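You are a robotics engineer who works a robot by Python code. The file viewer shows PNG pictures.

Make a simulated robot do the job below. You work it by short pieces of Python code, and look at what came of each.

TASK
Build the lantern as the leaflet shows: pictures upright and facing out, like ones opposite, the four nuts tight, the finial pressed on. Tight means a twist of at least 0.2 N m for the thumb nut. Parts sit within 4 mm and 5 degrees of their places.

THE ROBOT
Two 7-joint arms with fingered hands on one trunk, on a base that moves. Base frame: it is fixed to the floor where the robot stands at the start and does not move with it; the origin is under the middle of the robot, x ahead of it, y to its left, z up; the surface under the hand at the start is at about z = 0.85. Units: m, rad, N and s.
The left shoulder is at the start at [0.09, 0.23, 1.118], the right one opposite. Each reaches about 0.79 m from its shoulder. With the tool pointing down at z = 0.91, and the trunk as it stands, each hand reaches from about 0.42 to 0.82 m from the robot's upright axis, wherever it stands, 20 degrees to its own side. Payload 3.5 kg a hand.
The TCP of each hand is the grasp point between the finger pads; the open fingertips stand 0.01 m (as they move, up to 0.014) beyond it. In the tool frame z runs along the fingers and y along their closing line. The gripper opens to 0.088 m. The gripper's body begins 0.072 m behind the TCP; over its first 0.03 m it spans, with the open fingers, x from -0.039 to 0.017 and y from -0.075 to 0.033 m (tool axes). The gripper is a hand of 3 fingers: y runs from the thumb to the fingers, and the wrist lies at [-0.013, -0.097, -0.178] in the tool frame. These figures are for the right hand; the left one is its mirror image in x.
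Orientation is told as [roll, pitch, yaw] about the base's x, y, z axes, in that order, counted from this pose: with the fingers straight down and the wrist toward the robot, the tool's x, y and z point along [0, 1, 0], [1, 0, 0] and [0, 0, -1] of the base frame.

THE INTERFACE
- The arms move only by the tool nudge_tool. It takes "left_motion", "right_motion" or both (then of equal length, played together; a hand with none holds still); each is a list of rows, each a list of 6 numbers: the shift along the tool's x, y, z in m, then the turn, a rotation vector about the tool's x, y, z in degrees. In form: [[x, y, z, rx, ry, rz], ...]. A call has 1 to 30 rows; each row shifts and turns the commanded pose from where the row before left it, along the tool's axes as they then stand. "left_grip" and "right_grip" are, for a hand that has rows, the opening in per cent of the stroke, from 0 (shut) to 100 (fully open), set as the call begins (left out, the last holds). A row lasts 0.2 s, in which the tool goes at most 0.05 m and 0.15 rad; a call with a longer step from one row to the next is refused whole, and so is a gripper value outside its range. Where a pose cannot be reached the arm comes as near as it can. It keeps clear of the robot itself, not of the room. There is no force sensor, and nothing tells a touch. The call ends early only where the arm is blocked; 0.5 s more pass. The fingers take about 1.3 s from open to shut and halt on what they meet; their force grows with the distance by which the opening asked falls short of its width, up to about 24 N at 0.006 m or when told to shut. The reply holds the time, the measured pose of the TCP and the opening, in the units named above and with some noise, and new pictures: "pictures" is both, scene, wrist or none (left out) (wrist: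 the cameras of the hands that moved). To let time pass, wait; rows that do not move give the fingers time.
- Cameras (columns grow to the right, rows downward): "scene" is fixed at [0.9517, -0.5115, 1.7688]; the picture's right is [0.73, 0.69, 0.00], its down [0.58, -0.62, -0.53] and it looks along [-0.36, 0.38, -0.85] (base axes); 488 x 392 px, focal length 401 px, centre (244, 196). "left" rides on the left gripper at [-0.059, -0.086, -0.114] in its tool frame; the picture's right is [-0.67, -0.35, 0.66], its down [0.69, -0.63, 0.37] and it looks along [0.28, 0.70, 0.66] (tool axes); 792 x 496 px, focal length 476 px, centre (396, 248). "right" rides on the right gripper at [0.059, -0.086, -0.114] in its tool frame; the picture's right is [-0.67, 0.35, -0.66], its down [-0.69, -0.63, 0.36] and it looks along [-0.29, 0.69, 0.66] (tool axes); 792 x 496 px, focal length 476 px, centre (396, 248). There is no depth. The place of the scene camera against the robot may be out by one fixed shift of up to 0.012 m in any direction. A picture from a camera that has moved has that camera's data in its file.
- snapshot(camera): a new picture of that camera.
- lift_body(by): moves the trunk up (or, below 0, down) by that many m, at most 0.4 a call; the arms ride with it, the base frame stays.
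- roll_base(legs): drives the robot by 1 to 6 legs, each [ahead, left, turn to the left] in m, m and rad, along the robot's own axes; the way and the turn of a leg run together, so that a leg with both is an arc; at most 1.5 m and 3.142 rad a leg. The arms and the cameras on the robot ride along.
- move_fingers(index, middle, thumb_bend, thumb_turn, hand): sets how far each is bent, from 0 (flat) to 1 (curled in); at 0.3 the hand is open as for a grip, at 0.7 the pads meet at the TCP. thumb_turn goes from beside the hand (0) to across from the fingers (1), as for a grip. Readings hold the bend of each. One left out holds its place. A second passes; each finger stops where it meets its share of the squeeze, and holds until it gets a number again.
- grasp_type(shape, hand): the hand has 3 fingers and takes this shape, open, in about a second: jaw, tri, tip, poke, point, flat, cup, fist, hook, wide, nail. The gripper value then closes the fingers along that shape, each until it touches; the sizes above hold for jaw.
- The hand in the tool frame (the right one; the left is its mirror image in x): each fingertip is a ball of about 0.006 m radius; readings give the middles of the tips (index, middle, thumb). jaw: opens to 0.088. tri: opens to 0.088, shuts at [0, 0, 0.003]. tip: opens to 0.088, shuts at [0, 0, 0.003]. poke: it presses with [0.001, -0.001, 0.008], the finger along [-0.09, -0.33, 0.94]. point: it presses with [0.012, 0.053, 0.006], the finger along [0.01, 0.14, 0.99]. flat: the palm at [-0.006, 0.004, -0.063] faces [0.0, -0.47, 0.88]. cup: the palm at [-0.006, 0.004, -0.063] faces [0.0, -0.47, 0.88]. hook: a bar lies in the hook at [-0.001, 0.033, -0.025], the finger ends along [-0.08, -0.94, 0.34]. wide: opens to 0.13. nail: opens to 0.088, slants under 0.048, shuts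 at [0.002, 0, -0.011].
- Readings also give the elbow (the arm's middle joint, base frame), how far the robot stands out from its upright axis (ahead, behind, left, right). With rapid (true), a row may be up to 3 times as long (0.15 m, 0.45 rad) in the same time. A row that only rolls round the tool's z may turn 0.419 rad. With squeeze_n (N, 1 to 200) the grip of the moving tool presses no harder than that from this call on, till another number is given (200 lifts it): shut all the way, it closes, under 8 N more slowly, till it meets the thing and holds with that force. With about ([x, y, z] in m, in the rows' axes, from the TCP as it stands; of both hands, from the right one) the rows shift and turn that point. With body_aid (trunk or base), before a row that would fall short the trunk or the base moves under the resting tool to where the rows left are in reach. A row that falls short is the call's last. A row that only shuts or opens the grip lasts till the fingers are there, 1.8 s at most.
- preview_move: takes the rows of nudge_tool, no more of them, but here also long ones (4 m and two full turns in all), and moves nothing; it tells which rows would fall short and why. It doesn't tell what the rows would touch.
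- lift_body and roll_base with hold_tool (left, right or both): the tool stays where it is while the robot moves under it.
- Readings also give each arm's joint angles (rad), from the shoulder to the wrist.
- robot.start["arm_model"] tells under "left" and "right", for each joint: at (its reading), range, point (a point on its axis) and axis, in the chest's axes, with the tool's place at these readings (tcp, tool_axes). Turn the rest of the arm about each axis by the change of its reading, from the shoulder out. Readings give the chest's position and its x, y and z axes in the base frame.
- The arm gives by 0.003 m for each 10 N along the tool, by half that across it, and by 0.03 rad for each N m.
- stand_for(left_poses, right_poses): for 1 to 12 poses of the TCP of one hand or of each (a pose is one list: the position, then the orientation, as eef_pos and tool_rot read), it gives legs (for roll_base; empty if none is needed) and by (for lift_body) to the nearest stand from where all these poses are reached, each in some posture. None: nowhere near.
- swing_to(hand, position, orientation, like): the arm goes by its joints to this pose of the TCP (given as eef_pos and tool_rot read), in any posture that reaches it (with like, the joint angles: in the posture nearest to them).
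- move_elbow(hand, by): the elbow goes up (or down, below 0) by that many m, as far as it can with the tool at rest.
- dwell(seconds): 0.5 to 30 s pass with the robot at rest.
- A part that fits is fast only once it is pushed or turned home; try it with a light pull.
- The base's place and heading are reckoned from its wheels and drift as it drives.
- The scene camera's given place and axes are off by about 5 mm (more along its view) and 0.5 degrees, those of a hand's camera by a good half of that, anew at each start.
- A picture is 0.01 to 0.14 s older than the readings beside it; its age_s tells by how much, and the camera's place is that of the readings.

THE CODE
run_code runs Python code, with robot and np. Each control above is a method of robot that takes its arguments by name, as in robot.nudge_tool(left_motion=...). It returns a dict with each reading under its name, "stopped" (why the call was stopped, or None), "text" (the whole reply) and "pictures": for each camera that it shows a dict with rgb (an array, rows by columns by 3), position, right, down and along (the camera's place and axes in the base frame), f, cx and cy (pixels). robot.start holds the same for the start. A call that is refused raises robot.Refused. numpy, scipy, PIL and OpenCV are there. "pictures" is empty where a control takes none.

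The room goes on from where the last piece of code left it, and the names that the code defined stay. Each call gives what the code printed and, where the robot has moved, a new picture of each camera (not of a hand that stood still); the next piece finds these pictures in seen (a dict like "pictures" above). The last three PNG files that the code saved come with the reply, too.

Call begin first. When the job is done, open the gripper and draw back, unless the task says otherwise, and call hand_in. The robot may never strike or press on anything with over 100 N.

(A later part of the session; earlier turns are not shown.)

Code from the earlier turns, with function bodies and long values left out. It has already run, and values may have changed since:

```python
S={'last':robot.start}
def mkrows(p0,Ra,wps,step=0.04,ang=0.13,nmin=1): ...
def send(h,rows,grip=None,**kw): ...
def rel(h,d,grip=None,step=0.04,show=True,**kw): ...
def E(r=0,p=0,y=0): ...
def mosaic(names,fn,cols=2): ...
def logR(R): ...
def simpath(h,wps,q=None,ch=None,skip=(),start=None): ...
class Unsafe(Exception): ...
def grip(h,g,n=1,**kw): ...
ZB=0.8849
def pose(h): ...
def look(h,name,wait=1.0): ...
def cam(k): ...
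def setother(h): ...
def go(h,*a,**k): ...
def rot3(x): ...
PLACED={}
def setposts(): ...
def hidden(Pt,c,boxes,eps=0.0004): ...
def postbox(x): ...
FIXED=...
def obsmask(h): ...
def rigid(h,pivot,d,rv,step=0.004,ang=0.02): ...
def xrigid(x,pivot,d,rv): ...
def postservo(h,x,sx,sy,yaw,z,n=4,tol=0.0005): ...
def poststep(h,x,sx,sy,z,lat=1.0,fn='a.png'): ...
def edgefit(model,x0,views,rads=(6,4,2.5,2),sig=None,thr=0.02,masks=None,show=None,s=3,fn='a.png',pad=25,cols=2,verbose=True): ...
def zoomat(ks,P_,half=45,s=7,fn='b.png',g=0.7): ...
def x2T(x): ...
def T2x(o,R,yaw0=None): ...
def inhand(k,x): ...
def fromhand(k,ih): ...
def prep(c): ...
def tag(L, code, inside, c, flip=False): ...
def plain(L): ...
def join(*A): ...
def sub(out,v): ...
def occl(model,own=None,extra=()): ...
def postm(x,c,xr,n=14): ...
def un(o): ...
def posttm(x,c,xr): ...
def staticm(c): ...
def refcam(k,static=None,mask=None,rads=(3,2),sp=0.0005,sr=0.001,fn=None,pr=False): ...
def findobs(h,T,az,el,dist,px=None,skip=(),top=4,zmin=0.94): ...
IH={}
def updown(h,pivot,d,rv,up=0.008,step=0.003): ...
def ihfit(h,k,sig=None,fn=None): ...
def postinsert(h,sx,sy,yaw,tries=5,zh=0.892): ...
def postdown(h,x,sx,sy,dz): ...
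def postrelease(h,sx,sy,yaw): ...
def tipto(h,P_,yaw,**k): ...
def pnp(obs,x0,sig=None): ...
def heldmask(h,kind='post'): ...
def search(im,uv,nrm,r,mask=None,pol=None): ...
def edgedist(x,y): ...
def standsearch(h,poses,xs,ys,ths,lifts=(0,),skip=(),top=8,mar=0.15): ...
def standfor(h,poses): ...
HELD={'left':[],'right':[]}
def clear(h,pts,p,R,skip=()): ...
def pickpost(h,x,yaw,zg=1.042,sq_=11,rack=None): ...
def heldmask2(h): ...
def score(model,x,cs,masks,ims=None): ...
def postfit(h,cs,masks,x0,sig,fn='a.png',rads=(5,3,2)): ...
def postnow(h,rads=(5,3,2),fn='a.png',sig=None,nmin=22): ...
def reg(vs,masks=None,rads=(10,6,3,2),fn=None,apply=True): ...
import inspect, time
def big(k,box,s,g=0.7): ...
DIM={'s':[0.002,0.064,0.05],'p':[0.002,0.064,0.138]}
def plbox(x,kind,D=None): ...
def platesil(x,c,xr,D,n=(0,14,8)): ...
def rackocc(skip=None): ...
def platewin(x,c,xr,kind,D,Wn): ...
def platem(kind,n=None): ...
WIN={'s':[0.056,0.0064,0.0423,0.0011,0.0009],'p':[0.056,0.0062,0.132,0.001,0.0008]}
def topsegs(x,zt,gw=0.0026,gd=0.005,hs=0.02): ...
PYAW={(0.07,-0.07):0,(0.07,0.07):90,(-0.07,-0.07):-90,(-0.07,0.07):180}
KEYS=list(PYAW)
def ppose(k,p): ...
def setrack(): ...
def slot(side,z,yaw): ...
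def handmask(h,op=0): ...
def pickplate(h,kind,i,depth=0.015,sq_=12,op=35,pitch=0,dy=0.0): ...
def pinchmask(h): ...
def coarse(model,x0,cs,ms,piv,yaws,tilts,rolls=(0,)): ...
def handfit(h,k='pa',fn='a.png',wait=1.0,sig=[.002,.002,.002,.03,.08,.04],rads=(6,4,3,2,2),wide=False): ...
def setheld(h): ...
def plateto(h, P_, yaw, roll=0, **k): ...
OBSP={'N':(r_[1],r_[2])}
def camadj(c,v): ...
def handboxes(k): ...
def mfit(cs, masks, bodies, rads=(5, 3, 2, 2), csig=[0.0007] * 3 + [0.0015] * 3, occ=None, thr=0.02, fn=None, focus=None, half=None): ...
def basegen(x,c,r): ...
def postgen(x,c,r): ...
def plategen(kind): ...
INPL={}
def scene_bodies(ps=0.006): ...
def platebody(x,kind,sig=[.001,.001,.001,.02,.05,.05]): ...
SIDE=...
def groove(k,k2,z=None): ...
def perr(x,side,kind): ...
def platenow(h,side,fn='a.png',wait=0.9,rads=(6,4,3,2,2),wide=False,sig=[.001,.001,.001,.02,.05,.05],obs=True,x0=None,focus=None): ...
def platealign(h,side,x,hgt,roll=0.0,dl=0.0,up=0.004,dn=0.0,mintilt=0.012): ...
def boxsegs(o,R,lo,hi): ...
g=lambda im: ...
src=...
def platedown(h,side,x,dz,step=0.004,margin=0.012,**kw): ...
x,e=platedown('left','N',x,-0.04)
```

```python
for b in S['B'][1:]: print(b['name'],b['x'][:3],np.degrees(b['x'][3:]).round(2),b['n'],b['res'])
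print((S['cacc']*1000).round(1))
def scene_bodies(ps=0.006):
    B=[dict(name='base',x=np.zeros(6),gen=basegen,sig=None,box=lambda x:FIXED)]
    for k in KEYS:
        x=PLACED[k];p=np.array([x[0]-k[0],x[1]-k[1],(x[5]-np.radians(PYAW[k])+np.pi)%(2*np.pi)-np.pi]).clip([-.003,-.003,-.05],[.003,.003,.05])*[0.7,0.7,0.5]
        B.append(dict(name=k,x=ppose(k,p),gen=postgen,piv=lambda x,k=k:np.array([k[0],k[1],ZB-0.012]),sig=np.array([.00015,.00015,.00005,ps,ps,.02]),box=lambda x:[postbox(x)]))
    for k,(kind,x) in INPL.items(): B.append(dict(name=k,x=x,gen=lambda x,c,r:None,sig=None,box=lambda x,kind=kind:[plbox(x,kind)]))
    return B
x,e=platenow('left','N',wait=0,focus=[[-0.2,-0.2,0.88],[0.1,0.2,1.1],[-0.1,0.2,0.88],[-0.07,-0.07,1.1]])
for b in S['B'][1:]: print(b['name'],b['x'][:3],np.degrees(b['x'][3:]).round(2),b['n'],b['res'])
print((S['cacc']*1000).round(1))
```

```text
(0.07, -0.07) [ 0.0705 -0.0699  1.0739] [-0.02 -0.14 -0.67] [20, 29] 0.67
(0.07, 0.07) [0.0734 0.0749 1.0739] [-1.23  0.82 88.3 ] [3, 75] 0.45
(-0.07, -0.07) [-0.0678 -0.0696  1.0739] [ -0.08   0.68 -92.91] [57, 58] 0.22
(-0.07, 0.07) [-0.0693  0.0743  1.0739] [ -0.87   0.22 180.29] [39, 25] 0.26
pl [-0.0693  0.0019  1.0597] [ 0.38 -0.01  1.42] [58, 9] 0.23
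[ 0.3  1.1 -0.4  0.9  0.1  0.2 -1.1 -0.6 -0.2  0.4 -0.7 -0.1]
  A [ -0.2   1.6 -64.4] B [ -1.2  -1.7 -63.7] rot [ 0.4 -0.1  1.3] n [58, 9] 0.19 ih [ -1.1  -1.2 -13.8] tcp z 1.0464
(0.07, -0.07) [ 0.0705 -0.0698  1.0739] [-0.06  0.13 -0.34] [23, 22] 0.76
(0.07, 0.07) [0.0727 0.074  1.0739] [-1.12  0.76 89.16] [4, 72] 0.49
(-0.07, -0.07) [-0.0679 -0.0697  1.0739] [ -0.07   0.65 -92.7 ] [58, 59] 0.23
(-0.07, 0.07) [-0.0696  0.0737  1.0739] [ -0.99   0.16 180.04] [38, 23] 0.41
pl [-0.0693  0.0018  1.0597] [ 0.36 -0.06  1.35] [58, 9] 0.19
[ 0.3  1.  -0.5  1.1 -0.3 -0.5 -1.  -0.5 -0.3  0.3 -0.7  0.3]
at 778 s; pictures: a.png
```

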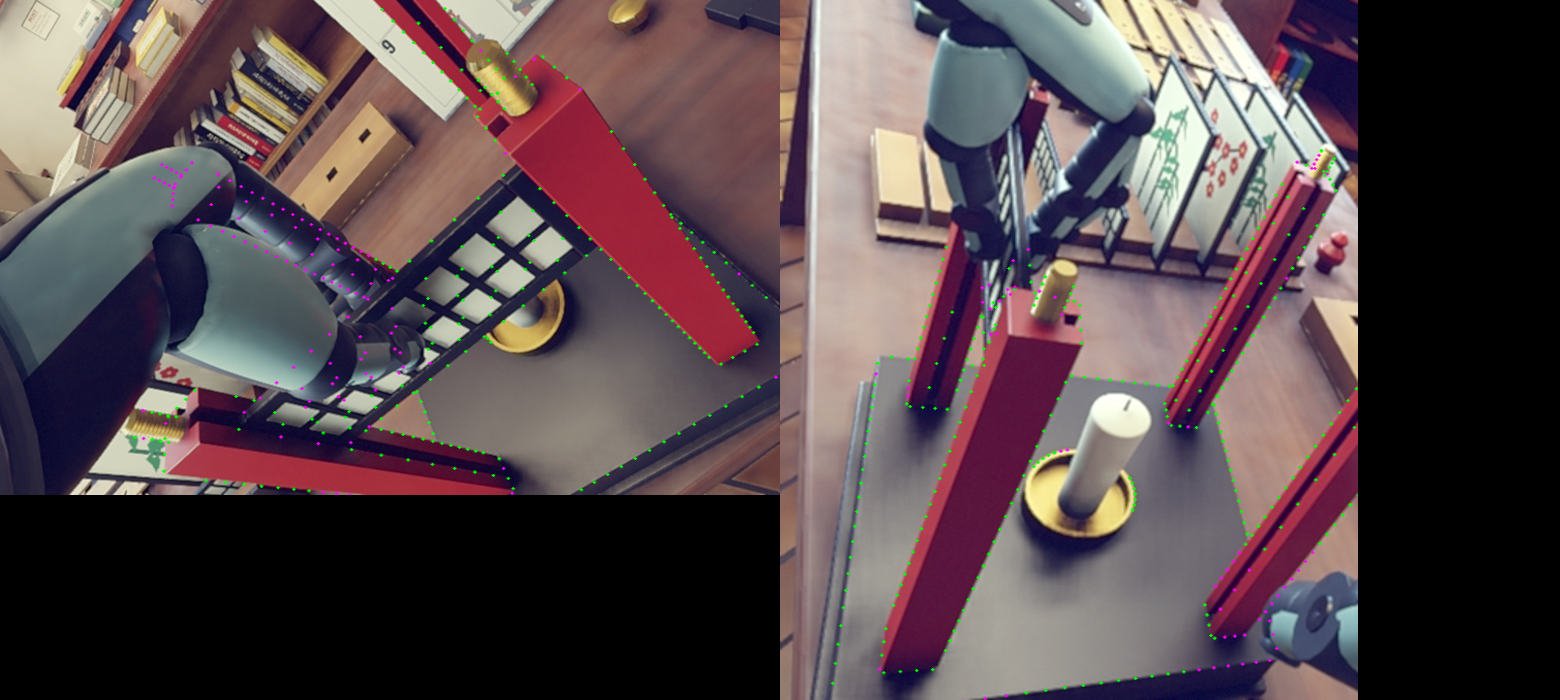

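```python
def platedown(h,side,x,dz,step=0.004,margin=0.012,**kw):
    kind=S['kind'];a,b=SIDE[side];R=rot3(x[3:6]);c=x[:3]-R[:,2]*0.015
    d=np.clip(0.7*np.r_[(np.array(a)+b)/2-c[:2],0],-0.0015,0.0015)+[0,0,dz];p,R=pose(h);HELD[h]=[];setother(h)
    w=simpath(h,[(p+d,R)],skip=('candle',))[0]
    if w[0]<margin: raise Unsafe('clearance %s'%(w,))
    ih0=IH[h][0].copy();r=send(h,mkrows(p,R,[(p+d,R)],step))
    if r['stopped']: raise Unsafe(r['stopped'])
    x,e=platenow(h,side,**kw);print('   clear',w,'slip mm',((IH[h][0]-ih0)*1000).round(1),'top',x[:3])
    if abs(IH[h][0][2]-ih0[2])>0.002: print('   SLIPPED')
    return x,e
x,e=platedown('left','N',x,-0.045,fn=None)
x,e=platedown('left','N',x,-0.045,focus=[[-0.2,-0.2,0.88],[0.1,0.2,1.1],[-0.1,0.2,0.88],[-0.07,-0.07,1.1]])
for b in S['B'][1:]: print(b['name'],b['x'][:3],np.degrees(b['x'][3:]).round(2),b['n'],b['res'])
```

```text
A [  -0.4    0.1 -108. ] B [  -0.6   -1.4 -107.7] rot [ 0.1 -0.1  1. ] n [60, 2] 0.19 ih [ -1.1  -1.6 -14.3] tcp z 1.0027
   clear (0.027, 'palm', 'lantern') slip mm [-0.1 -0.5 -0.5] top [-0.0703  0.0002  1.0159]
  A [  -0.5    0.4 -152.3] B [  -0.4    0.2 -153.2] rot [-0.4 -0.4  0.3] n [60, 4] 0.16 ih [ -0.7  -1.9 -14.8] tcp z 0.9573
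   clear (0.026, 'palm', 'lantern') slip mm [ 0.4 -0.2 -0.5] top [-0.0703  0.0008  0.9709]
(0.07, -0.07) [ 0.0722 -0.0687  1.0739] [-0.36  0.58 -1.4 ] [0, 38] 0.84
(0.07, 0.07) [0.0721 0.0718 1.0739] [-0.49  0.6  88.51] [22, 61] 0.52
(-0.07, -0.07) [-0.0693 -0.0695  1.0739] [ -0.1    0.24 -92.08] [32, 59] 0.21
(-0.07, 0.07) [-0.0703  0.0713  1.0739] [ -0.37  -0.09 179.07] [18, 12] 0.33
pl [-0.0703  0.0008  0.9709] [-0.43 -0.4   0.33] [60, 4] 0.16
at 786 s; pictures: scene, left, a.png
```

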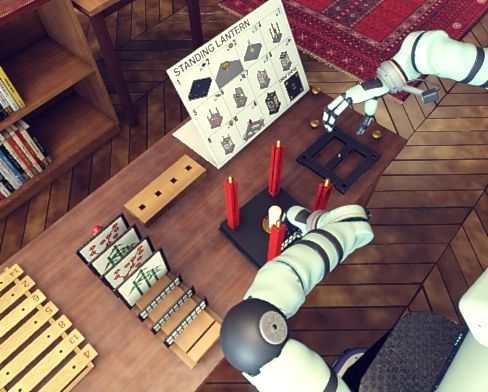

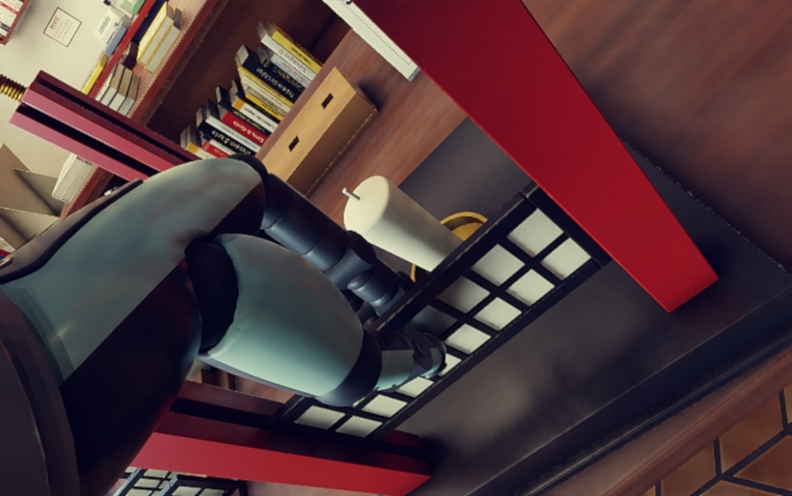

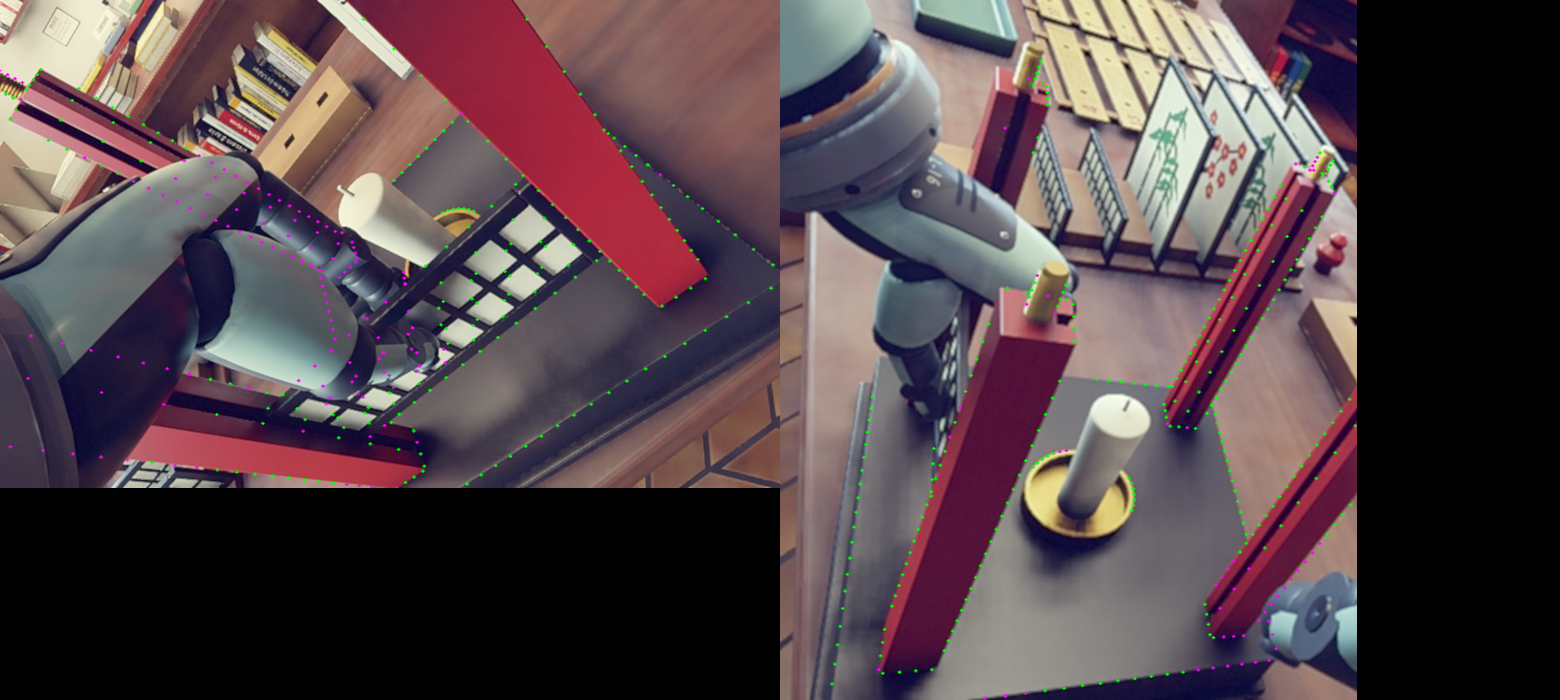

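```python
FO=[[-0.2,-0.2,0.88],[0.1,0.2,1.1],[-0.1,0.2,0.88],[-0.07,-0.07,1.1]]
x,e=platedown('left','N',x,-(x[2]-0.0498-ZB)-0.0015,step=0.003,focus=FO)
print('gap mm',(x[2]-0.0498-ZB)*1000)
if x[2]-0.0498-ZB<0.003:
    grip('left',22,n=2);look('left','q1',0.5);look('right','q2',0)
    rel('left',[0,0,0.05],step=0.008,show=False);rel('left',[0,0,0.16],step=0.02)
    INPL['Ns']=('s',np.array([-0.07,0,ZB+0.0498,0,0,0]))
    mosaic([big('q2',None,1.0)],'b.png',1)
```

```text
A [  -1.1    0.4 -188.3] B [  -0.8   -0.3 -188.8] rot [-0.2 -1.1  0.4] n [42, 0] 0.19 ih [ -0.7  -1.9 -14.8] tcp z 0.9207
   clear (0.026, 'palm', 'lantern') slip mm [ 0. -0.  0.] top [-0.0713  0.0005  0.9352]
gap mm 0.45267719660535555
left t 791.1 p [-0.0686  0.0012  0.9196] rpy [ 0.1 -3.3  3.9] w 0.0198 q [ 2.12  0.52 -1.72  1.89  1.53 -1.5   2.35] stop None
left t 795.5 p [-0.0684 -0.0007  1.1291] rpy [ 0.1 -3.3  3.7] w 0.0199 q [ 2.44  0.67 -1.52  1.69  2.06 -1.66  2.  ] stop None
   moved mm [ -1.7  -1.7 159.8]
at 796 s; pictures: scene, left, a.png, b.png
```

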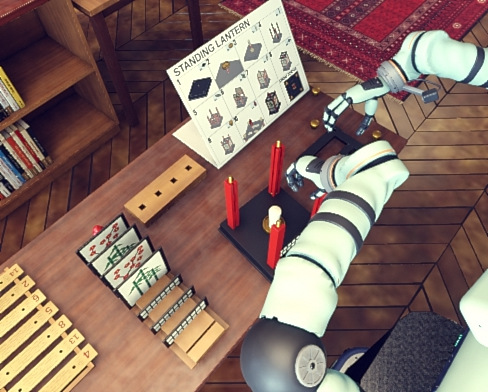

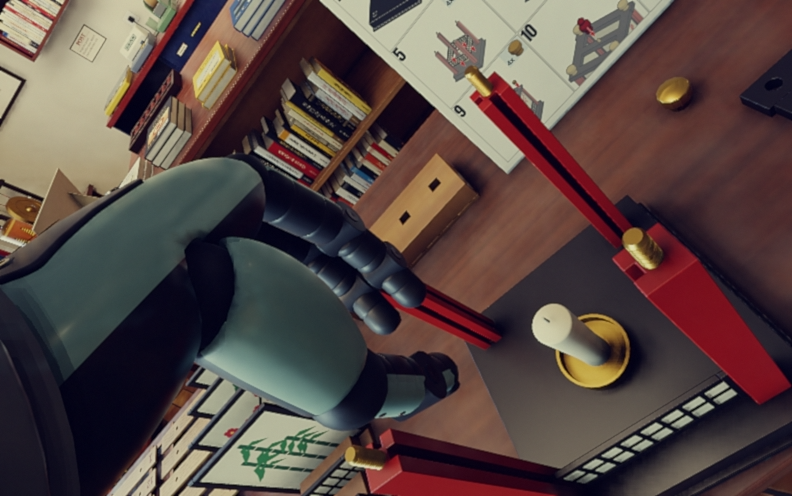

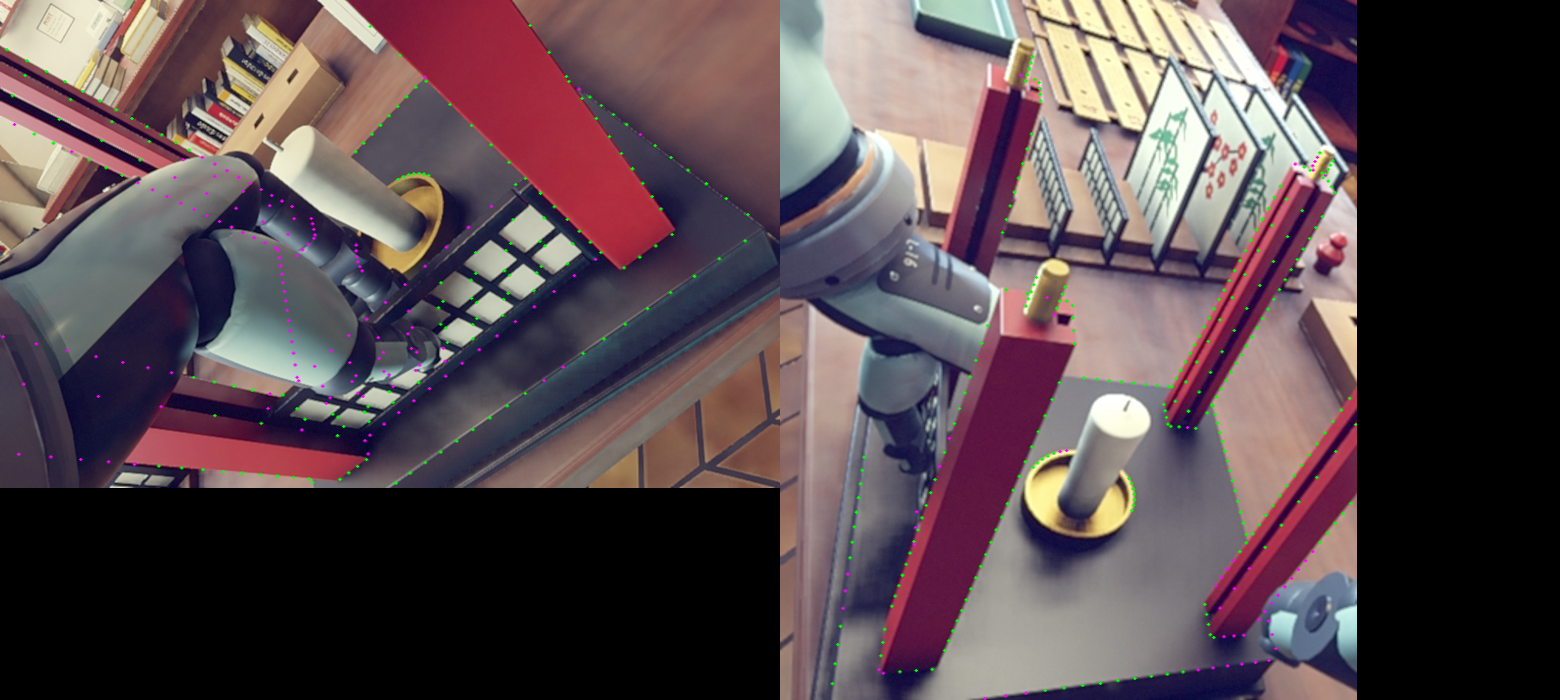

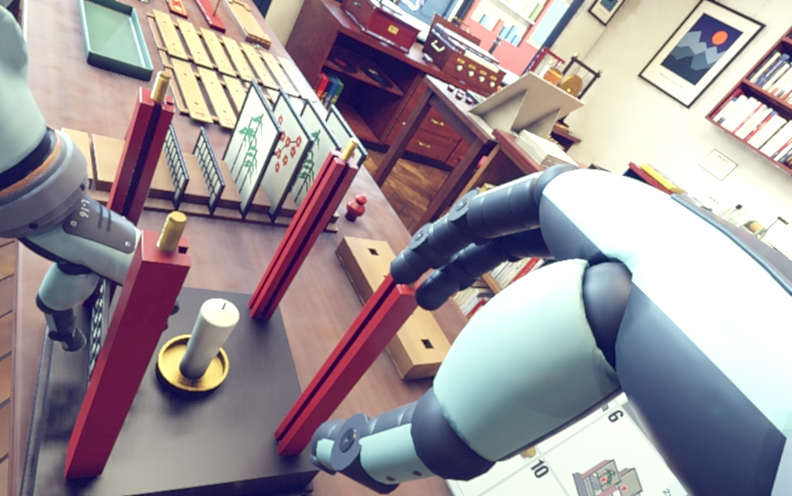

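```python
def handfit(h,k='pa',fn='a.png',wait=0.8,wide=False,rads=(7,5,3,2,2)):
    if wait is not None: look(h,k,wait)
    x0=fromhand(k,IH[h]);kind=S['kind'];ms=[pinchmask(h)];cs=[cam(k)]
    if wide:
        m=lambda x,c,xr:join(platewin(x,c,xr,kind,DIM[kind],WIN[kind]))
        b=coarse(m,x0,cs,ms,x0[:3]-rot3(x0[3:6])[:,2]*0.017,np.arange(-15,15.1,1.5),np.arange(-9,9.1,1.5));x0=b[1];print('  coarse',np.array(b[2]))
    B=[platebody(x0,kind,[.0015,.0015,.001,.03,.06,.06])];R=rot3(x0[3:6])
    mfit(cs,ms,B,rads=rads,csig=[1e-6]*6,fn=fn,focus=[x0[:3]+R@[0,s*0.064,-z] for s in (-1,1) for z in (0,DIM[kind][2])])
    x=B[0]['x'];IH[h]=inhand(k,x)
    print('  in hand',(IH[h][0]*1000).round(1),'rot',np.degrees(x[3:6]).round(1),B[0]['n'],B[0]['res'],S['last'][h+'_fingertips']);return x
def liftplate(h):
    rel(h,[0,0,0.024],step=0.004,show=False);rel(h,[0,0,0.03],step=0.01,show=False)
    x=handfit(h,wide=True,fn=None)
    for i in range(6):
        x1=handfit(h,wait=1.0)
        if np.abs(x1[3:]-x[3:]).max()<0.006: break
        x=x1
    setheld(h);return x1
rel('left',[0,0,0.03],show=False)
go('left',[-0.05,0.28,1.15],E(0,0,6),show=False)
pickplate('left','s',2,sq_=6)
x=liftplate('left')
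```

```text
seen [-0.0412  0.3039  0.9059] shift [ -1.1  -0.9 -40.2] [34] 0.5
  in hand before closing [  1.2   2.5 -13.5] [25]
left t 808.0 p [-0.043   0.3021  0.8916] rpy [0.2 0.2 6.2] w 0.0014 q [ 1.69  1.37 -1.58  2.05  1.32 -1.15  1.59] stop None
[[-0.0053, 0.0073, 0.0031], [0.0086, 0.0068, 0.0034], [-0.0006, -0.0054, 0.0017]] 0.001
  in hand [  1.4  -0.1 -14.2] [ 0.2 -2.9  6.7]
  coarse [-1.5  7.5  0. ]
  in hand [  0.6   1.1 -15.7] rot [1.4 2.9 5.6] [72] 0.15 [[-0.0048, 0.0061, 0.0034], [0.0086, 0.0076, 0.0028], [0.0004, -0.0056, 0.0022]]
  in hand [  0.6   1.1 -15.7] rot [1.4 2.9 5.6] [72] 0.14 [[-0.0048, 0.0061, 0.0034], [0.0086, 0.0076, 0.0028], [0.0004, -0.0056, 0.0022]]
at 813 s; pictures: scene, left, a.png
```

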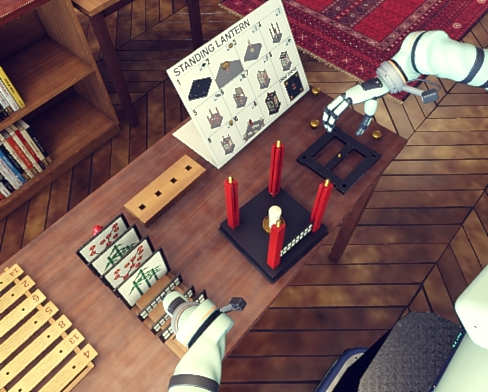

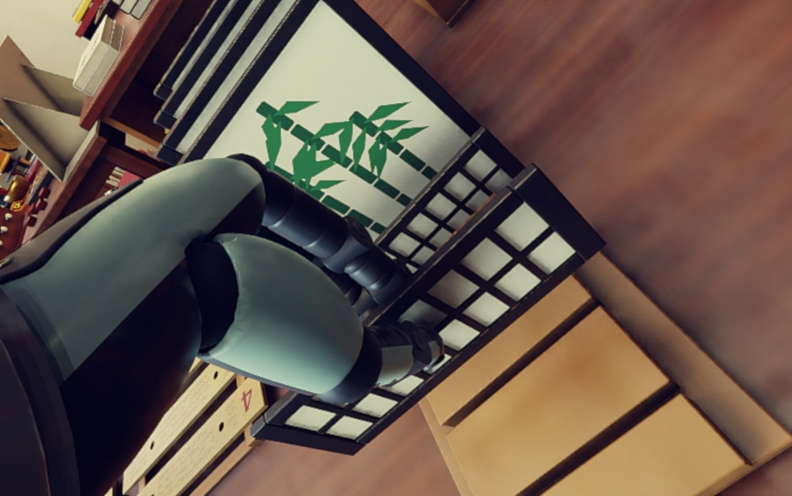

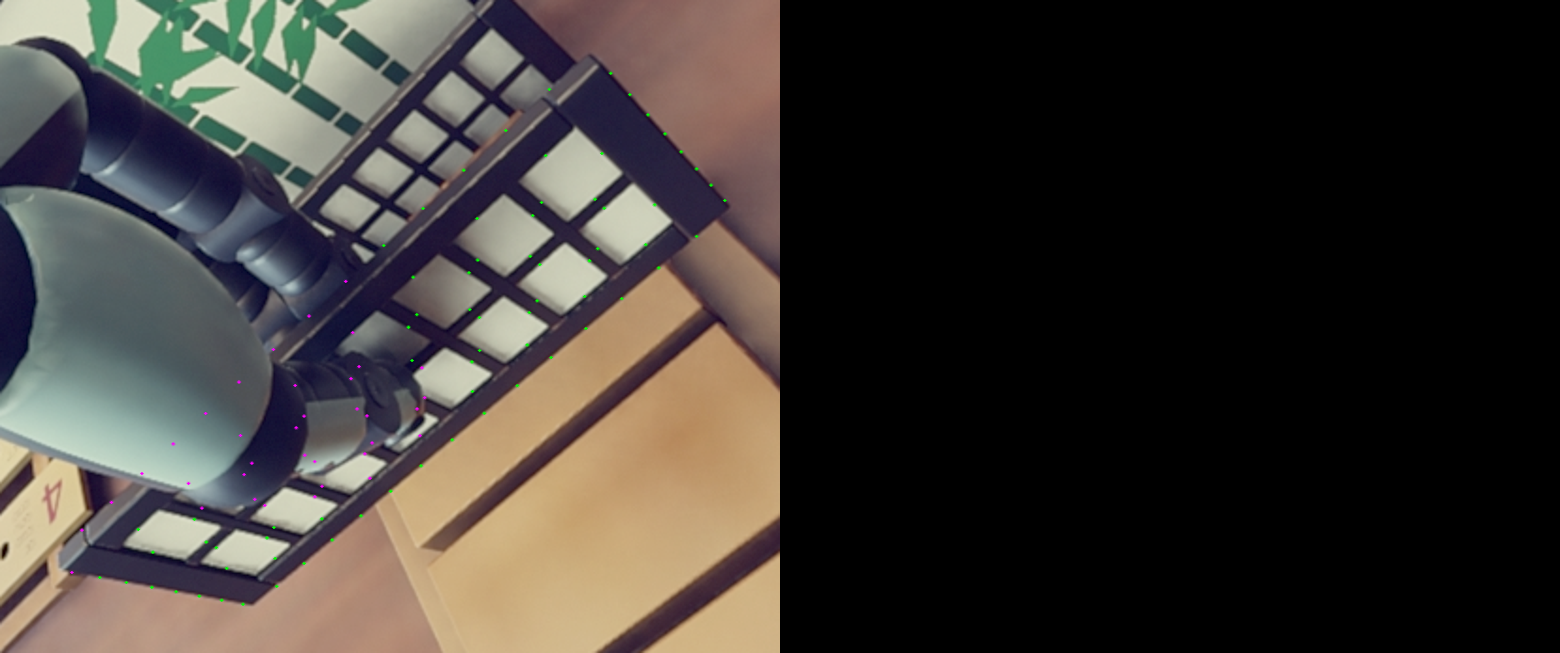

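```python
p,R=pose('left');go('left',[p[0]-0.01,p[1]-0.02,1.16],R,step=0.02,show=False,skip=('strips',),margin=0.012)
plateto('left',[0,0.07,1.12],-90,step=0.02,ang=0.06,margin=0.012)
p,R=pose('left');print(robot.preview_move(left_motion=mkrows(p,R,[(np.r_[p[:2],0.92],R)],0.04))['text'][:300]);HELD['left']=[];print(simpath('left',[(np.r_[p[:2],0.92],R)],skip=('candle',)))
x=handfit('left')
for az in (-160,-140,-120):
    print(az);res=findobs('right',[0,0.07,1.07],az,33,0.30,top=3)
```

```text
left t 825.1 p [0.003  0.0701 1.1557] rpy [ -1.5  -2.6 -89. ] w 0.0014 q [ 1.95  0.59 -0.88  0.89  2.68 -1.98 -0.13] stop None
   err mm [ 4.  -0.3  1.6] deg [-0.1  0.1  0.4] clear (0.025, 'held', 'lantern')
every row is in reach
left fingertips at the last pose, as now bent (base frame): [[0.644, -0.209, 0.917], [0.63, -0.206, 0.917], [0.639, -0.22, 0.917]]
((0.022, 'palm', 'lantern'), np.float64(0.0), array([ 1.4565,  0.5674, -0.8991,  1.1926,  2.2472, -1.559 , -0.4022]))
  in hand [  1.4   1.7 -15.3] rot [  2.2   2.7 -87.9] [66] 0.19 [[-0.0048, 0.0061, 0.0034], [0.0086, 0.0076, 0.0028], [-0.0008, -0.0065, 0.0019]]
-160
1.4 [-0.148  0.096  1.175] [-55.  31. 115.] (92, 400) (0.105, 'palm', 'other') 0.1
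1.4 [-0.136  0.093  1.191] [-55.  19. 107.] (92, 400) (0.097, 'palm', 'other') 0.082
1.39 [-0.159  0.094  1.158] [-53.  44. 125.] (92, 400) (0.121, 'palm', 'other') 0.096
-140
1.49 [-0.108  0.036  1.214] [-51.  -5. 112.] (92, 400) (0.124, 'palm', 'other') 0.081
1.48 [-0.123  0.043  1.203] [-54.   7. 120.] (92, 400) (0.138, 'palm', 'other') 0.086
1.47 [-0.092  0.025  1.222] [-46. -16. 102.] (92, 400) (0.114, 'palm', 'other') 0.066
-120
1.59 [-0.013 -0.098  1.14 ] [-11.  -5.  64.] (312, 90) (0.091, 'palm', 'other') 0.062
1.53 [ 0.    -0.089  1.166] [ -3. -24.  53.] (152, 170) (0.113, 'palm', 'other') 0.068
1.5 [-0.003 -0.103  1.152] [-40.  24.  84.] (492, 70) (0.066, 'palm', 'other') 0.063
at 826 s; pictures: scene, left, a.png
```

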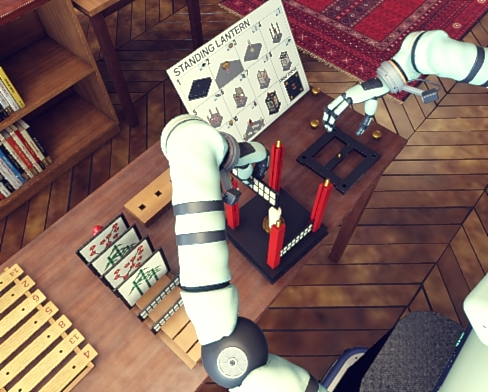

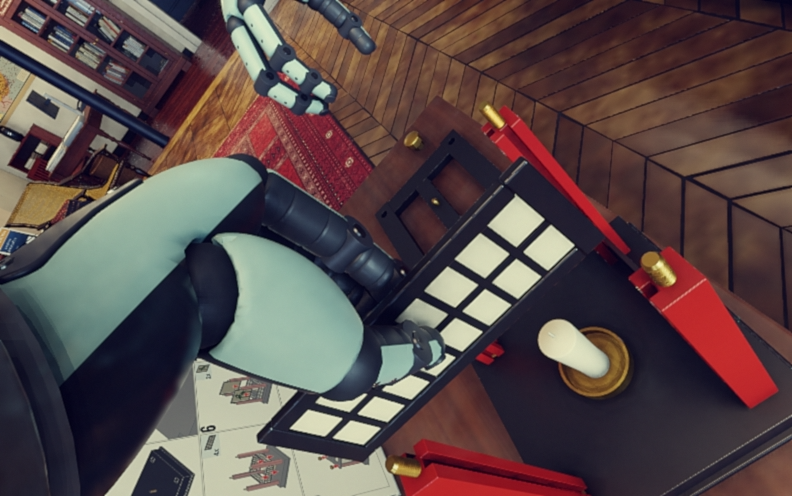

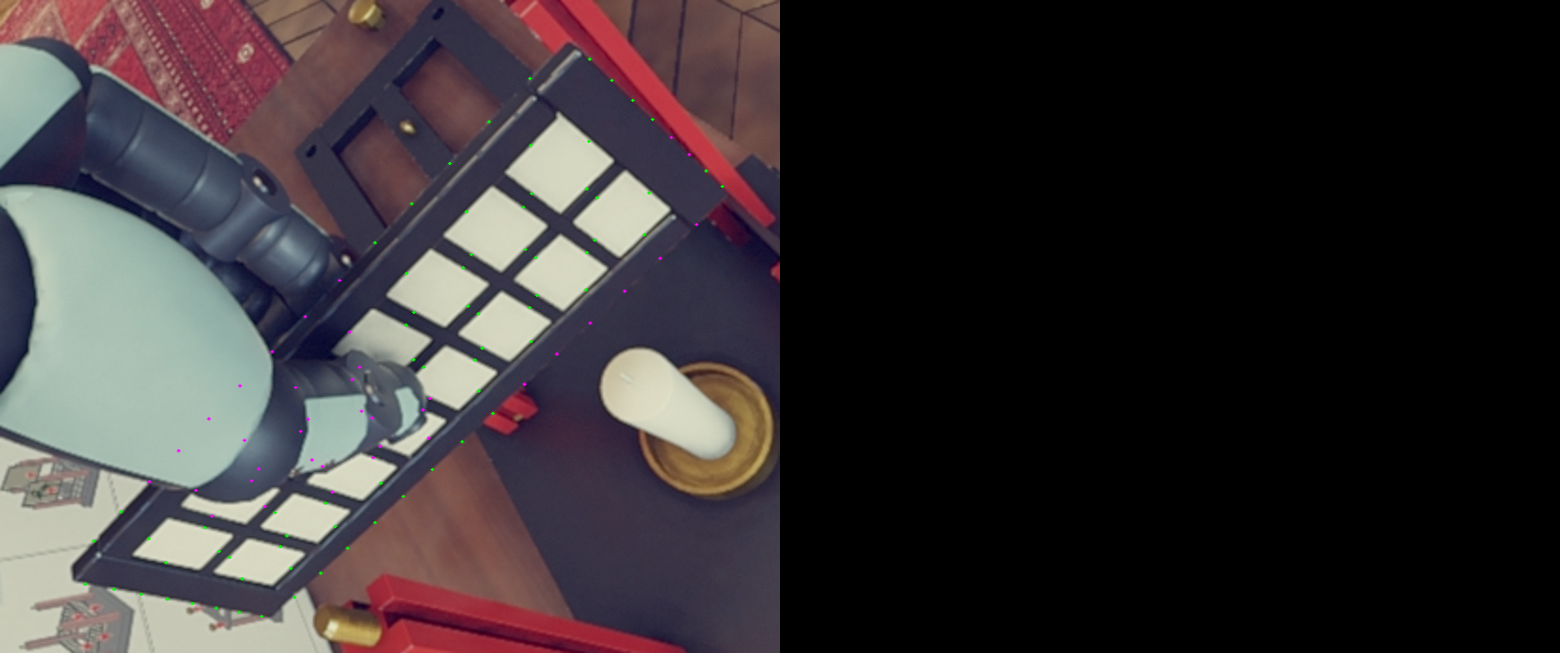

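```python
res=findobs('right',[0,0.07,1.07],-135,33,0.31,px=(152,170),top=6)
r_=min(res[:6],key=lambda r:np.linalg.norm(logR(r[2]@pose('right')[1].T)))
p,R=pose('right');go('right',[p[0],p[1],1.17],R,show=False);go('right',r_[1],r_[2]);OBSP['L']=(r_[1],r_[2])
x,e=platenow('left','L',fn=None)
platealign('left','L',x,0.023)
x,e=platenow('left','L')
```

```text
1.41 [-0.09   0.009  1.232] [-73.  20. 108.] (152, 170) (0.133, 'palm', 'other') 0.073
1.3 [-0.075 -0.005  1.234] [-67.   9. 101.] (152, 170) (0.121, 'palm', 'other') 0.056
1.29 [-0.043 -0.082  1.184] [-13. -24.  48.] (152, 170) (0.118, 'palm', 'other') 0.058
1.18 [-0.049 -0.092  1.167] [  0. -23.  34.] (152, 170) (0.127, 'palm', 'lantern') 0.056
1.0 [-0.061 -0.021  1.232] [-59.  -1.  93.] (152, 170) (0.114, 'palm', 'other') 0.045
0.8 [-0.041 -0.069  1.2  ] [-27. -22.  61.] (152, 170) (0.112, 'palm', 'other') 0.041
right t 828.0 p [-0.0488 -0.0929  1.1674] rpy [  0.3 -23.   34.1] w 0.0542 q [ 2.14  1.58 -1.3   2.2   1.75 -1.1   1.17] stop None
   err mm [ 0.2 -0.7  0.5] deg [-0.1 -0.  -0.3] clear (0.127, 'palm', 'lantern')
  A [ 4.4  1.4 48.2] B [-3.9  1.4 46.4] rot [  1.5   0.9 -87.9] n [64, 50] 0.26 ih [  1.1   1.3 -15.6] tcp z 1.1546
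  A [-4.   0.4 22.3] B [-0.9 -0.  22.8] rot [ -0.4  -0.2 -91. ] n [62, 58] 0.26 ih [  0.8   1.  -15.8] tcp z 1.1299
at 833 s; pictures: scene, right, left, a.png
```

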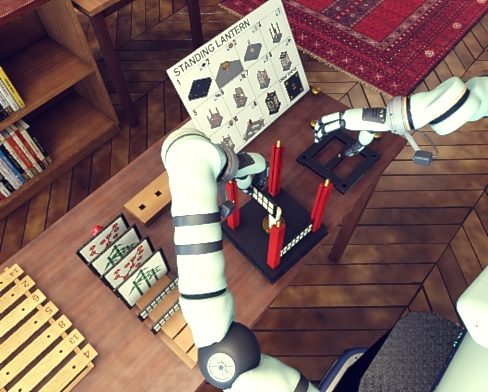

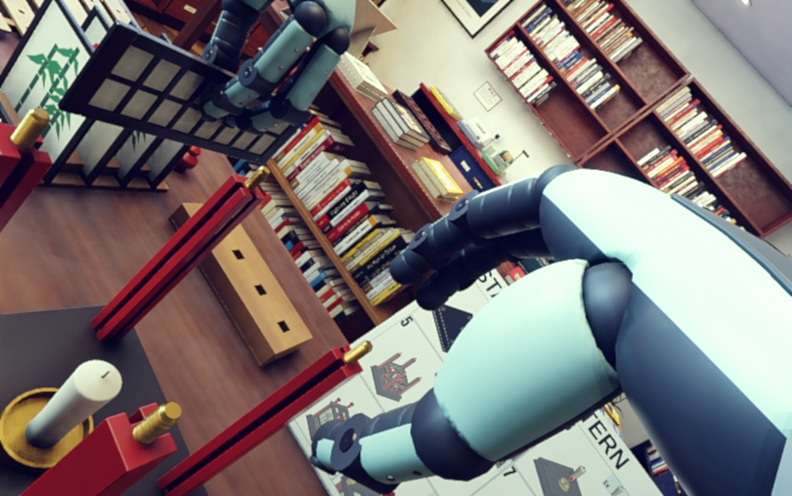

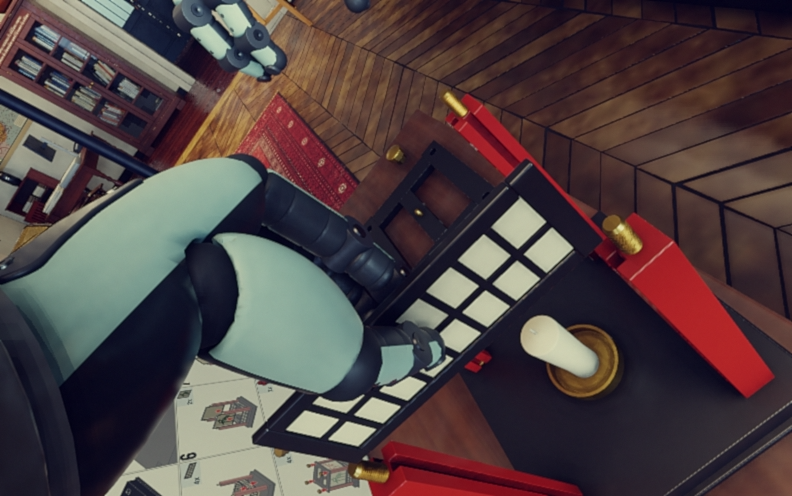

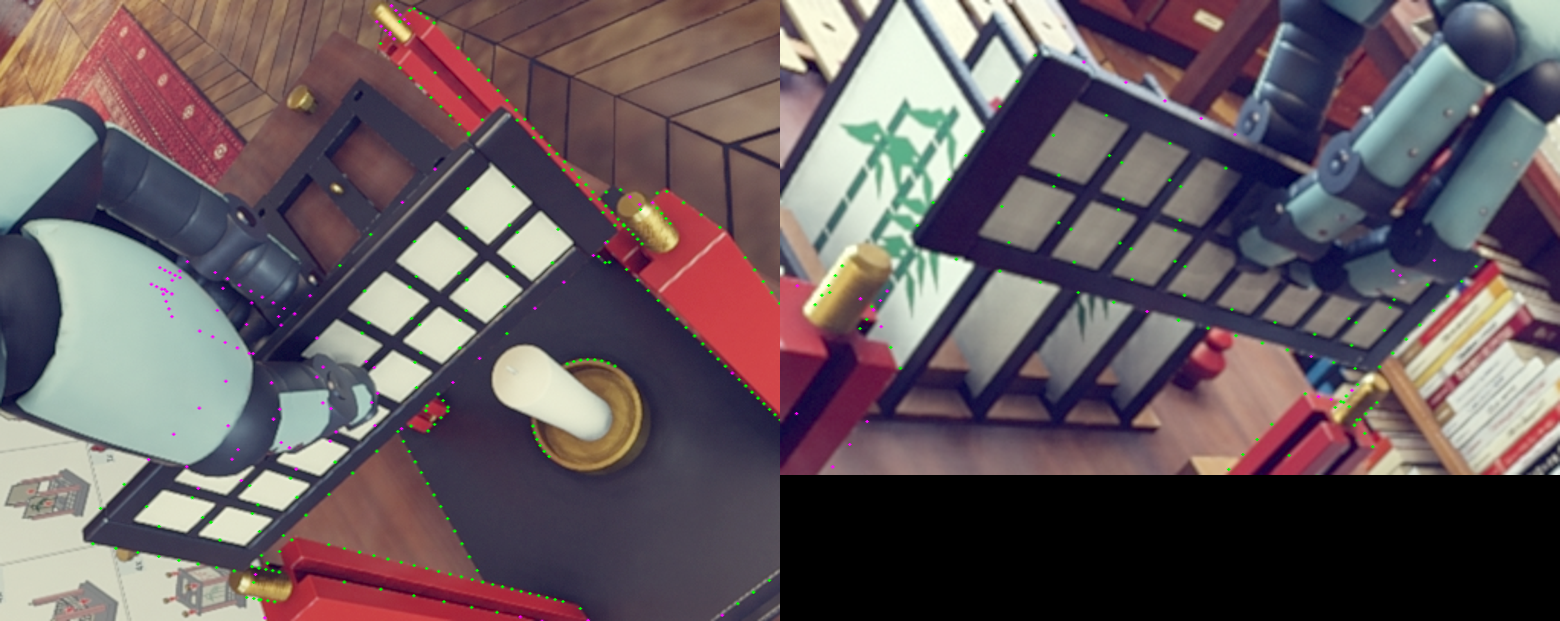

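```python
def plateready(h,side,x=None,e=None,tol=0.00055,n=6,hgt=0.005,**kw):
    if x is None: x,e=platenow(h,side,**kw)
    for i in range(3):
        if min(e['A'][2],e['B'][2])<0.016: break
        m=(e['A']+e['B'])/2
        if abs(m[1])<0.0016 and abs(e['A'][0]-e['B'][0])<0.004 and abs(m[0])<0.003 and m[2]<0.028: break
        platealign(h,side,x,0.023);x,e=platenow(h,side,**kw)
    for i in range(n):
        m=(e['A']+e['B'])/2
        if max(abs(e['A'][0]),abs(e['B'][0]))<tol and e['A'][1]>-0.0006 and e['B'][1]<0.0006 and 0.0015<m[2]<hgt+0.002 and abs(e['A'][2]-e['B'][2])<0.002: return x,e,True
        platealign(h,side,x,hgt);x,e=platenow(h,side,**kw)
    return x,e,False
def plateenter(h,side,x,e,**kw):
    m=(e['A']+e['B'])/2;n=perr(x,side,S['kind'])[4]
    rel(h,-0.5*n*m[0]+[0,0,-m[2]-0.004],step=0.0015,show=False);x,e=platenow(h,side,**kw)
    ok=max(e['A'][2],e['B'][2])<-0.0017 and max(abs(e['A'][0]),abs(e['B'][0]))<0.0012
    print('entered' if ok else 'NOT entered');return x,e,ok
x,e,ok=plateready('left','L',x,e)
if ok: x,e,ok=plateenter('left','L',x,e)
```

```text
A [-0.1  0.4  5.8] B [ 1.6 -0.4  5.4] rot [ -0.7   0.2 -90.2] n [60, 59] 0.27 ih [  0.9   1.  -15.8] tcp z 1.1133
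  A [ 0.9 -0.6  4. ] B [-1.1 -1.2  4.3] rot [ -0.2  -0.1 -89.1] n [60, 56] 0.24 ih [  0.9   1.1 -15.6] tcp z 1.1121
  A [-3.  -0.8  7.7] B [ 4.8 -1.7  2.5] rot [ -0.    2.4 -93.6] n [61, 56] 0.25 ih [  2.    1.7 -15.2] tcp z 1.1136
  A [ 1.9 -0.1  5.3] B [-2.4 -0.4  5.4] rot [ -0.2  -0.  -88.2] n [61, 53] 0.31 ih [  1.8   1.1 -15.6] tcp z 1.1141
  A [0.2 1.7 1.8] B [-1.4  1.1  8. ] rot [ -0.2  -2.9 -89.4] n [60, 60] 0.24 ih [  0.5   1.1 -15.5] tcp z 1.1136
  A [2.9 0.2 5.2] B [-2.  -0.3  6.5] rot [ -0.4  -0.6 -87.8] n [60, 54] 0.19 ih [ -0.    1.3 -15.2] tcp z 1.1143
at 848 s; pictures: scene, left, a.png
```

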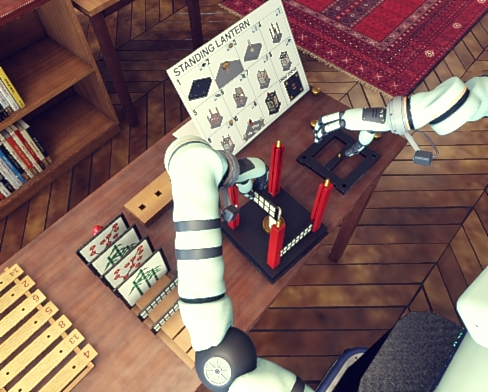

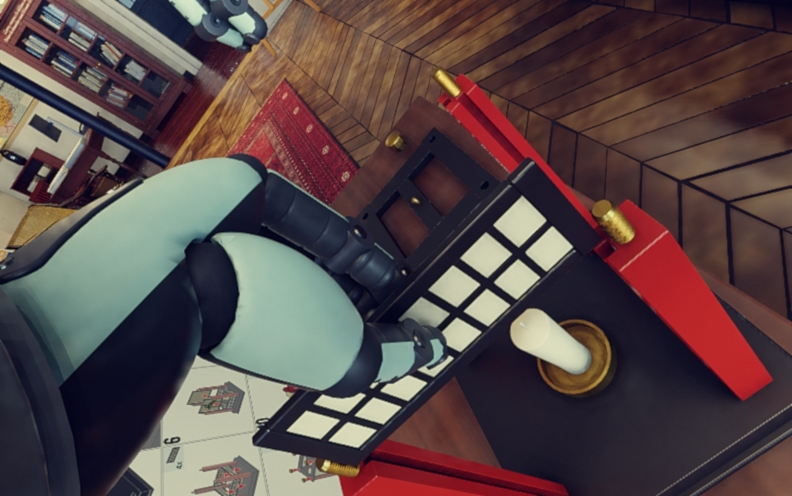

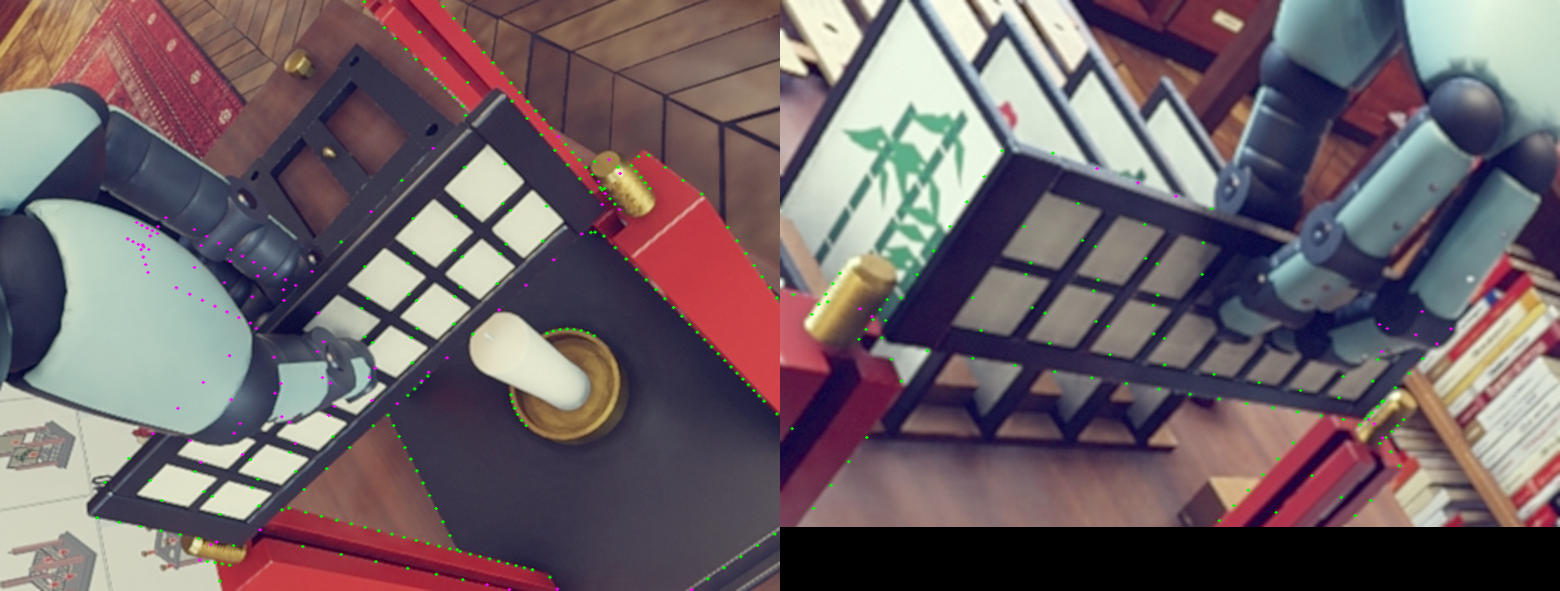

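```python
rel('left',[0,0,0.004],step=0.002,show=False)
for i in range(6):
    x=handfit('left',wait=0.7,fn=None);print(S['last']['left_bend'],np.degrees(logR(IH['left'][1]@np.array([[0,1,0],[1,0,0],[0,0,-1.]]))).round(1))
```

```text
in hand [  0.5   1.  -15. ] rot [ -1.3  -0.4 -88.4] [64] 0.11 [[-0.005, 0.005, 0.0041], [0.0095, 0.0054, 0.0023], [-0.0012, -0.0064, 0.0035]]
[0.69, 0.7, 0.7, 1.0] [ 2.8  1.6 -2.4]
  in hand [  0.5   1.  -15. ] rot [ -1.4  -0.4 -88.3] [64] 0.1 [[-0.005, 0.005, 0.0041], [0.0095, 0.0054, 0.0023], [-0.0012, -0.0064, 0.0035]]
[0.69, 0.7, 0.7, 1.0] [ 2.7  1.6 -2.5]
  in hand [  0.5   1.  -15. ] rot [ -1.4  -0.4 -88.3] [64] 0.11 [[-0.005, 0.005, 0.0041], [0.0095, 0.0054, 0.0023], [-0.0012, -0.0064, 0.0035]]
[0.69, 0.7, 0.7, 1.0] [ 2.7  1.6 -2.5]
  in hand [  0.5   1.  -15. ] rot [ -1.4  -0.4 -88.3] [64] 0.09 [[-0.005, 0.005, 0.0041], [0.0095, 0.0054, 0.0023], [-0.0012, -0.0064, 0.0035]]
[0.69, 0.7, 0.7, 1.0] [ 2.7  1.6 -2.5]
  in hand [  0.5   1.  -15. ] rot [ -1.3  -0.4 -88.3] [64] 0.11 [[-0.005, 0.005, 0.0041], [0.0095, 0.0054, 0.0023], [-0.0012, -0.0064, 0.0035]]
[0.69, 0.7, 0.7, 1.0] [ 2.7  1.6 -2.5]
  in hand [  1.5   2.1 -15.1] rot [  1.4   1.9 -91.2] [61] 0.17 [[-0.0046, 0.0065, 0.0033], [0.009, 0.0067, 0.0028], [0.0002, -0.006, 0.002]]
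[0.69, 0.69, 0.69, 1.0] [ 5.5 -0.8  0.2]
at 853 s; pictures: scene
```

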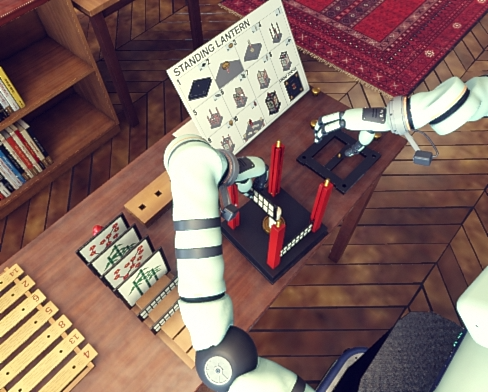

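```python
grip('left',0,squeeze_n=4)
for i in range(8):
    x=handfit('left',wait=1.0,fn=None)
```

```text
left t 853.5 p [0.0005 0.0703 1.1171] rpy [ -1.1  -4.  -90.9] w 0.0 q [ 1.81  0.57 -0.71  1.01  2.55 -2.   -0.09] stop None
  in hand [  1.3   1.1 -14.9] rot [ -0.2   1.1 -91.6] [61] 0.15 [[-0.0046, 0.0057, 0.0034], [0.009, 0.0067, 0.0028], [-0.001, -0.0073, 0.0032]]
  in hand [  1.3   1.1 -14.9] rot [ -0.2   1.1 -91.6] [61] 0.17 [[-0.0046, 0.0057, 0.0034], [0.009, 0.0067, 0.0028], [-0.001, -0.0073, 0.0032]]
  in hand [  1.    0.9 -14.8] rot [ -1.4   0.9 -90.8] [62] 0.1 [[-0.0046, 0.0057, 0.0034], [0.009, 0.0067, 0.0028], [-0.0015, -0.0072, 0.0026]]
  in hand [  1.    0.8 -14.8] rot [ -1.4   0.9 -90.8] [62] 0.11 [[-0.0046, 0.0057, 0.0034], [0.009, 0.0067, 0.0028], [-0.0015, -0.0072, 0.0026]]
  in hand [  1.    0.8 -14.8] rot [ -1.4   0.9 -90.8] [63] 0.1 [[-0.0046, 0.0057, 0.0034], [0.009, 0.0067, 0.0028], [-0.0015, -0.0072, 0.0026]]
  in hand [  1.    0.8 -14.8] rot [ -1.4   0.9 -90.8] [63] 0.1 [[-0.0046, 0.0057, 0.0034], [0.009, 0.0067, 0.0028], [-0.0015, -0.0072, 0.0026]]
  in hand [  1.    0.8 -14.8] rot [ -1.4   0.9 -90.8] [63] 0.11 [[-0.0046, 0.0057, 0.0034], [0.009, 0.0067, 0.0028], [-0.0015, -0.0072, 0.0026]]
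  in hand [  1.    0.8 -14.8] rot [ -1.4   0.9 -90.8] [63] 0.12 [[-0.0046, 0.0057, 0.0034], [0.009, 0.0067, 0.0028], [-0.0015, -0.0072, 0.0026]]
at 861 s; pictures: scene
```

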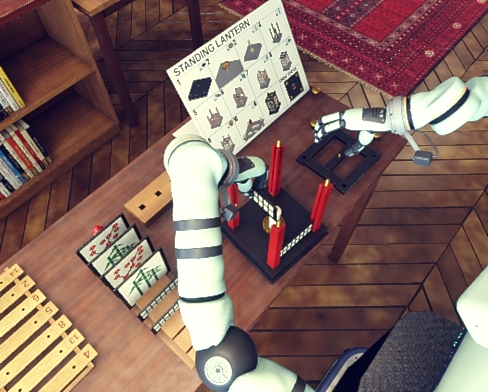

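```python
x,e,ok=plateready('left','L')
if ok: x,e,ok=plateenter('left','L',x,e)
```

```text
A [-0.1  0.2  9.4] B [ 1.3 -0.6  7.4] rot [ -1.4   1.  -90.6] n [63, 59] 0.26 ih [  1.    0.8 -14.8] tcp z 1.1168
  coarse [0. 0. 0.]
  A [-1.1 -0.1  5.7] B [ 1.9 -0.3  4.3] rot [  0.    0.6 -90.9] n [54, 57] 0.33 ih [  0.7   0.7 -15.7] tcp z 1.113
  A [0.2 0.  5.6] B [-1.2 -0.4  5.2] rot [  0.1   0.2 -89.6] n [56, 54] 0.26 ih [  0.9   1.1 -15.1] tcp z 1.1145
  A [ 0.5 -0.3  5.2] B [-0.1 -0.8  5.5] rot [  0.5  -0.1 -90.1] n [56, 57] 0.28 ih [  0.9   1.1 -15.2] tcp z 1.1137
  A [-1.1  0.5 -4.4] B [ 0.3  0.2 -3.7] rot [  0.9  -0.3 -90.5] n [55, 60] 0.3 ih [  1.    1.  -15.6] tcp z 1.1049
entered
at 871 s; pictures: scene, left, a.png
```

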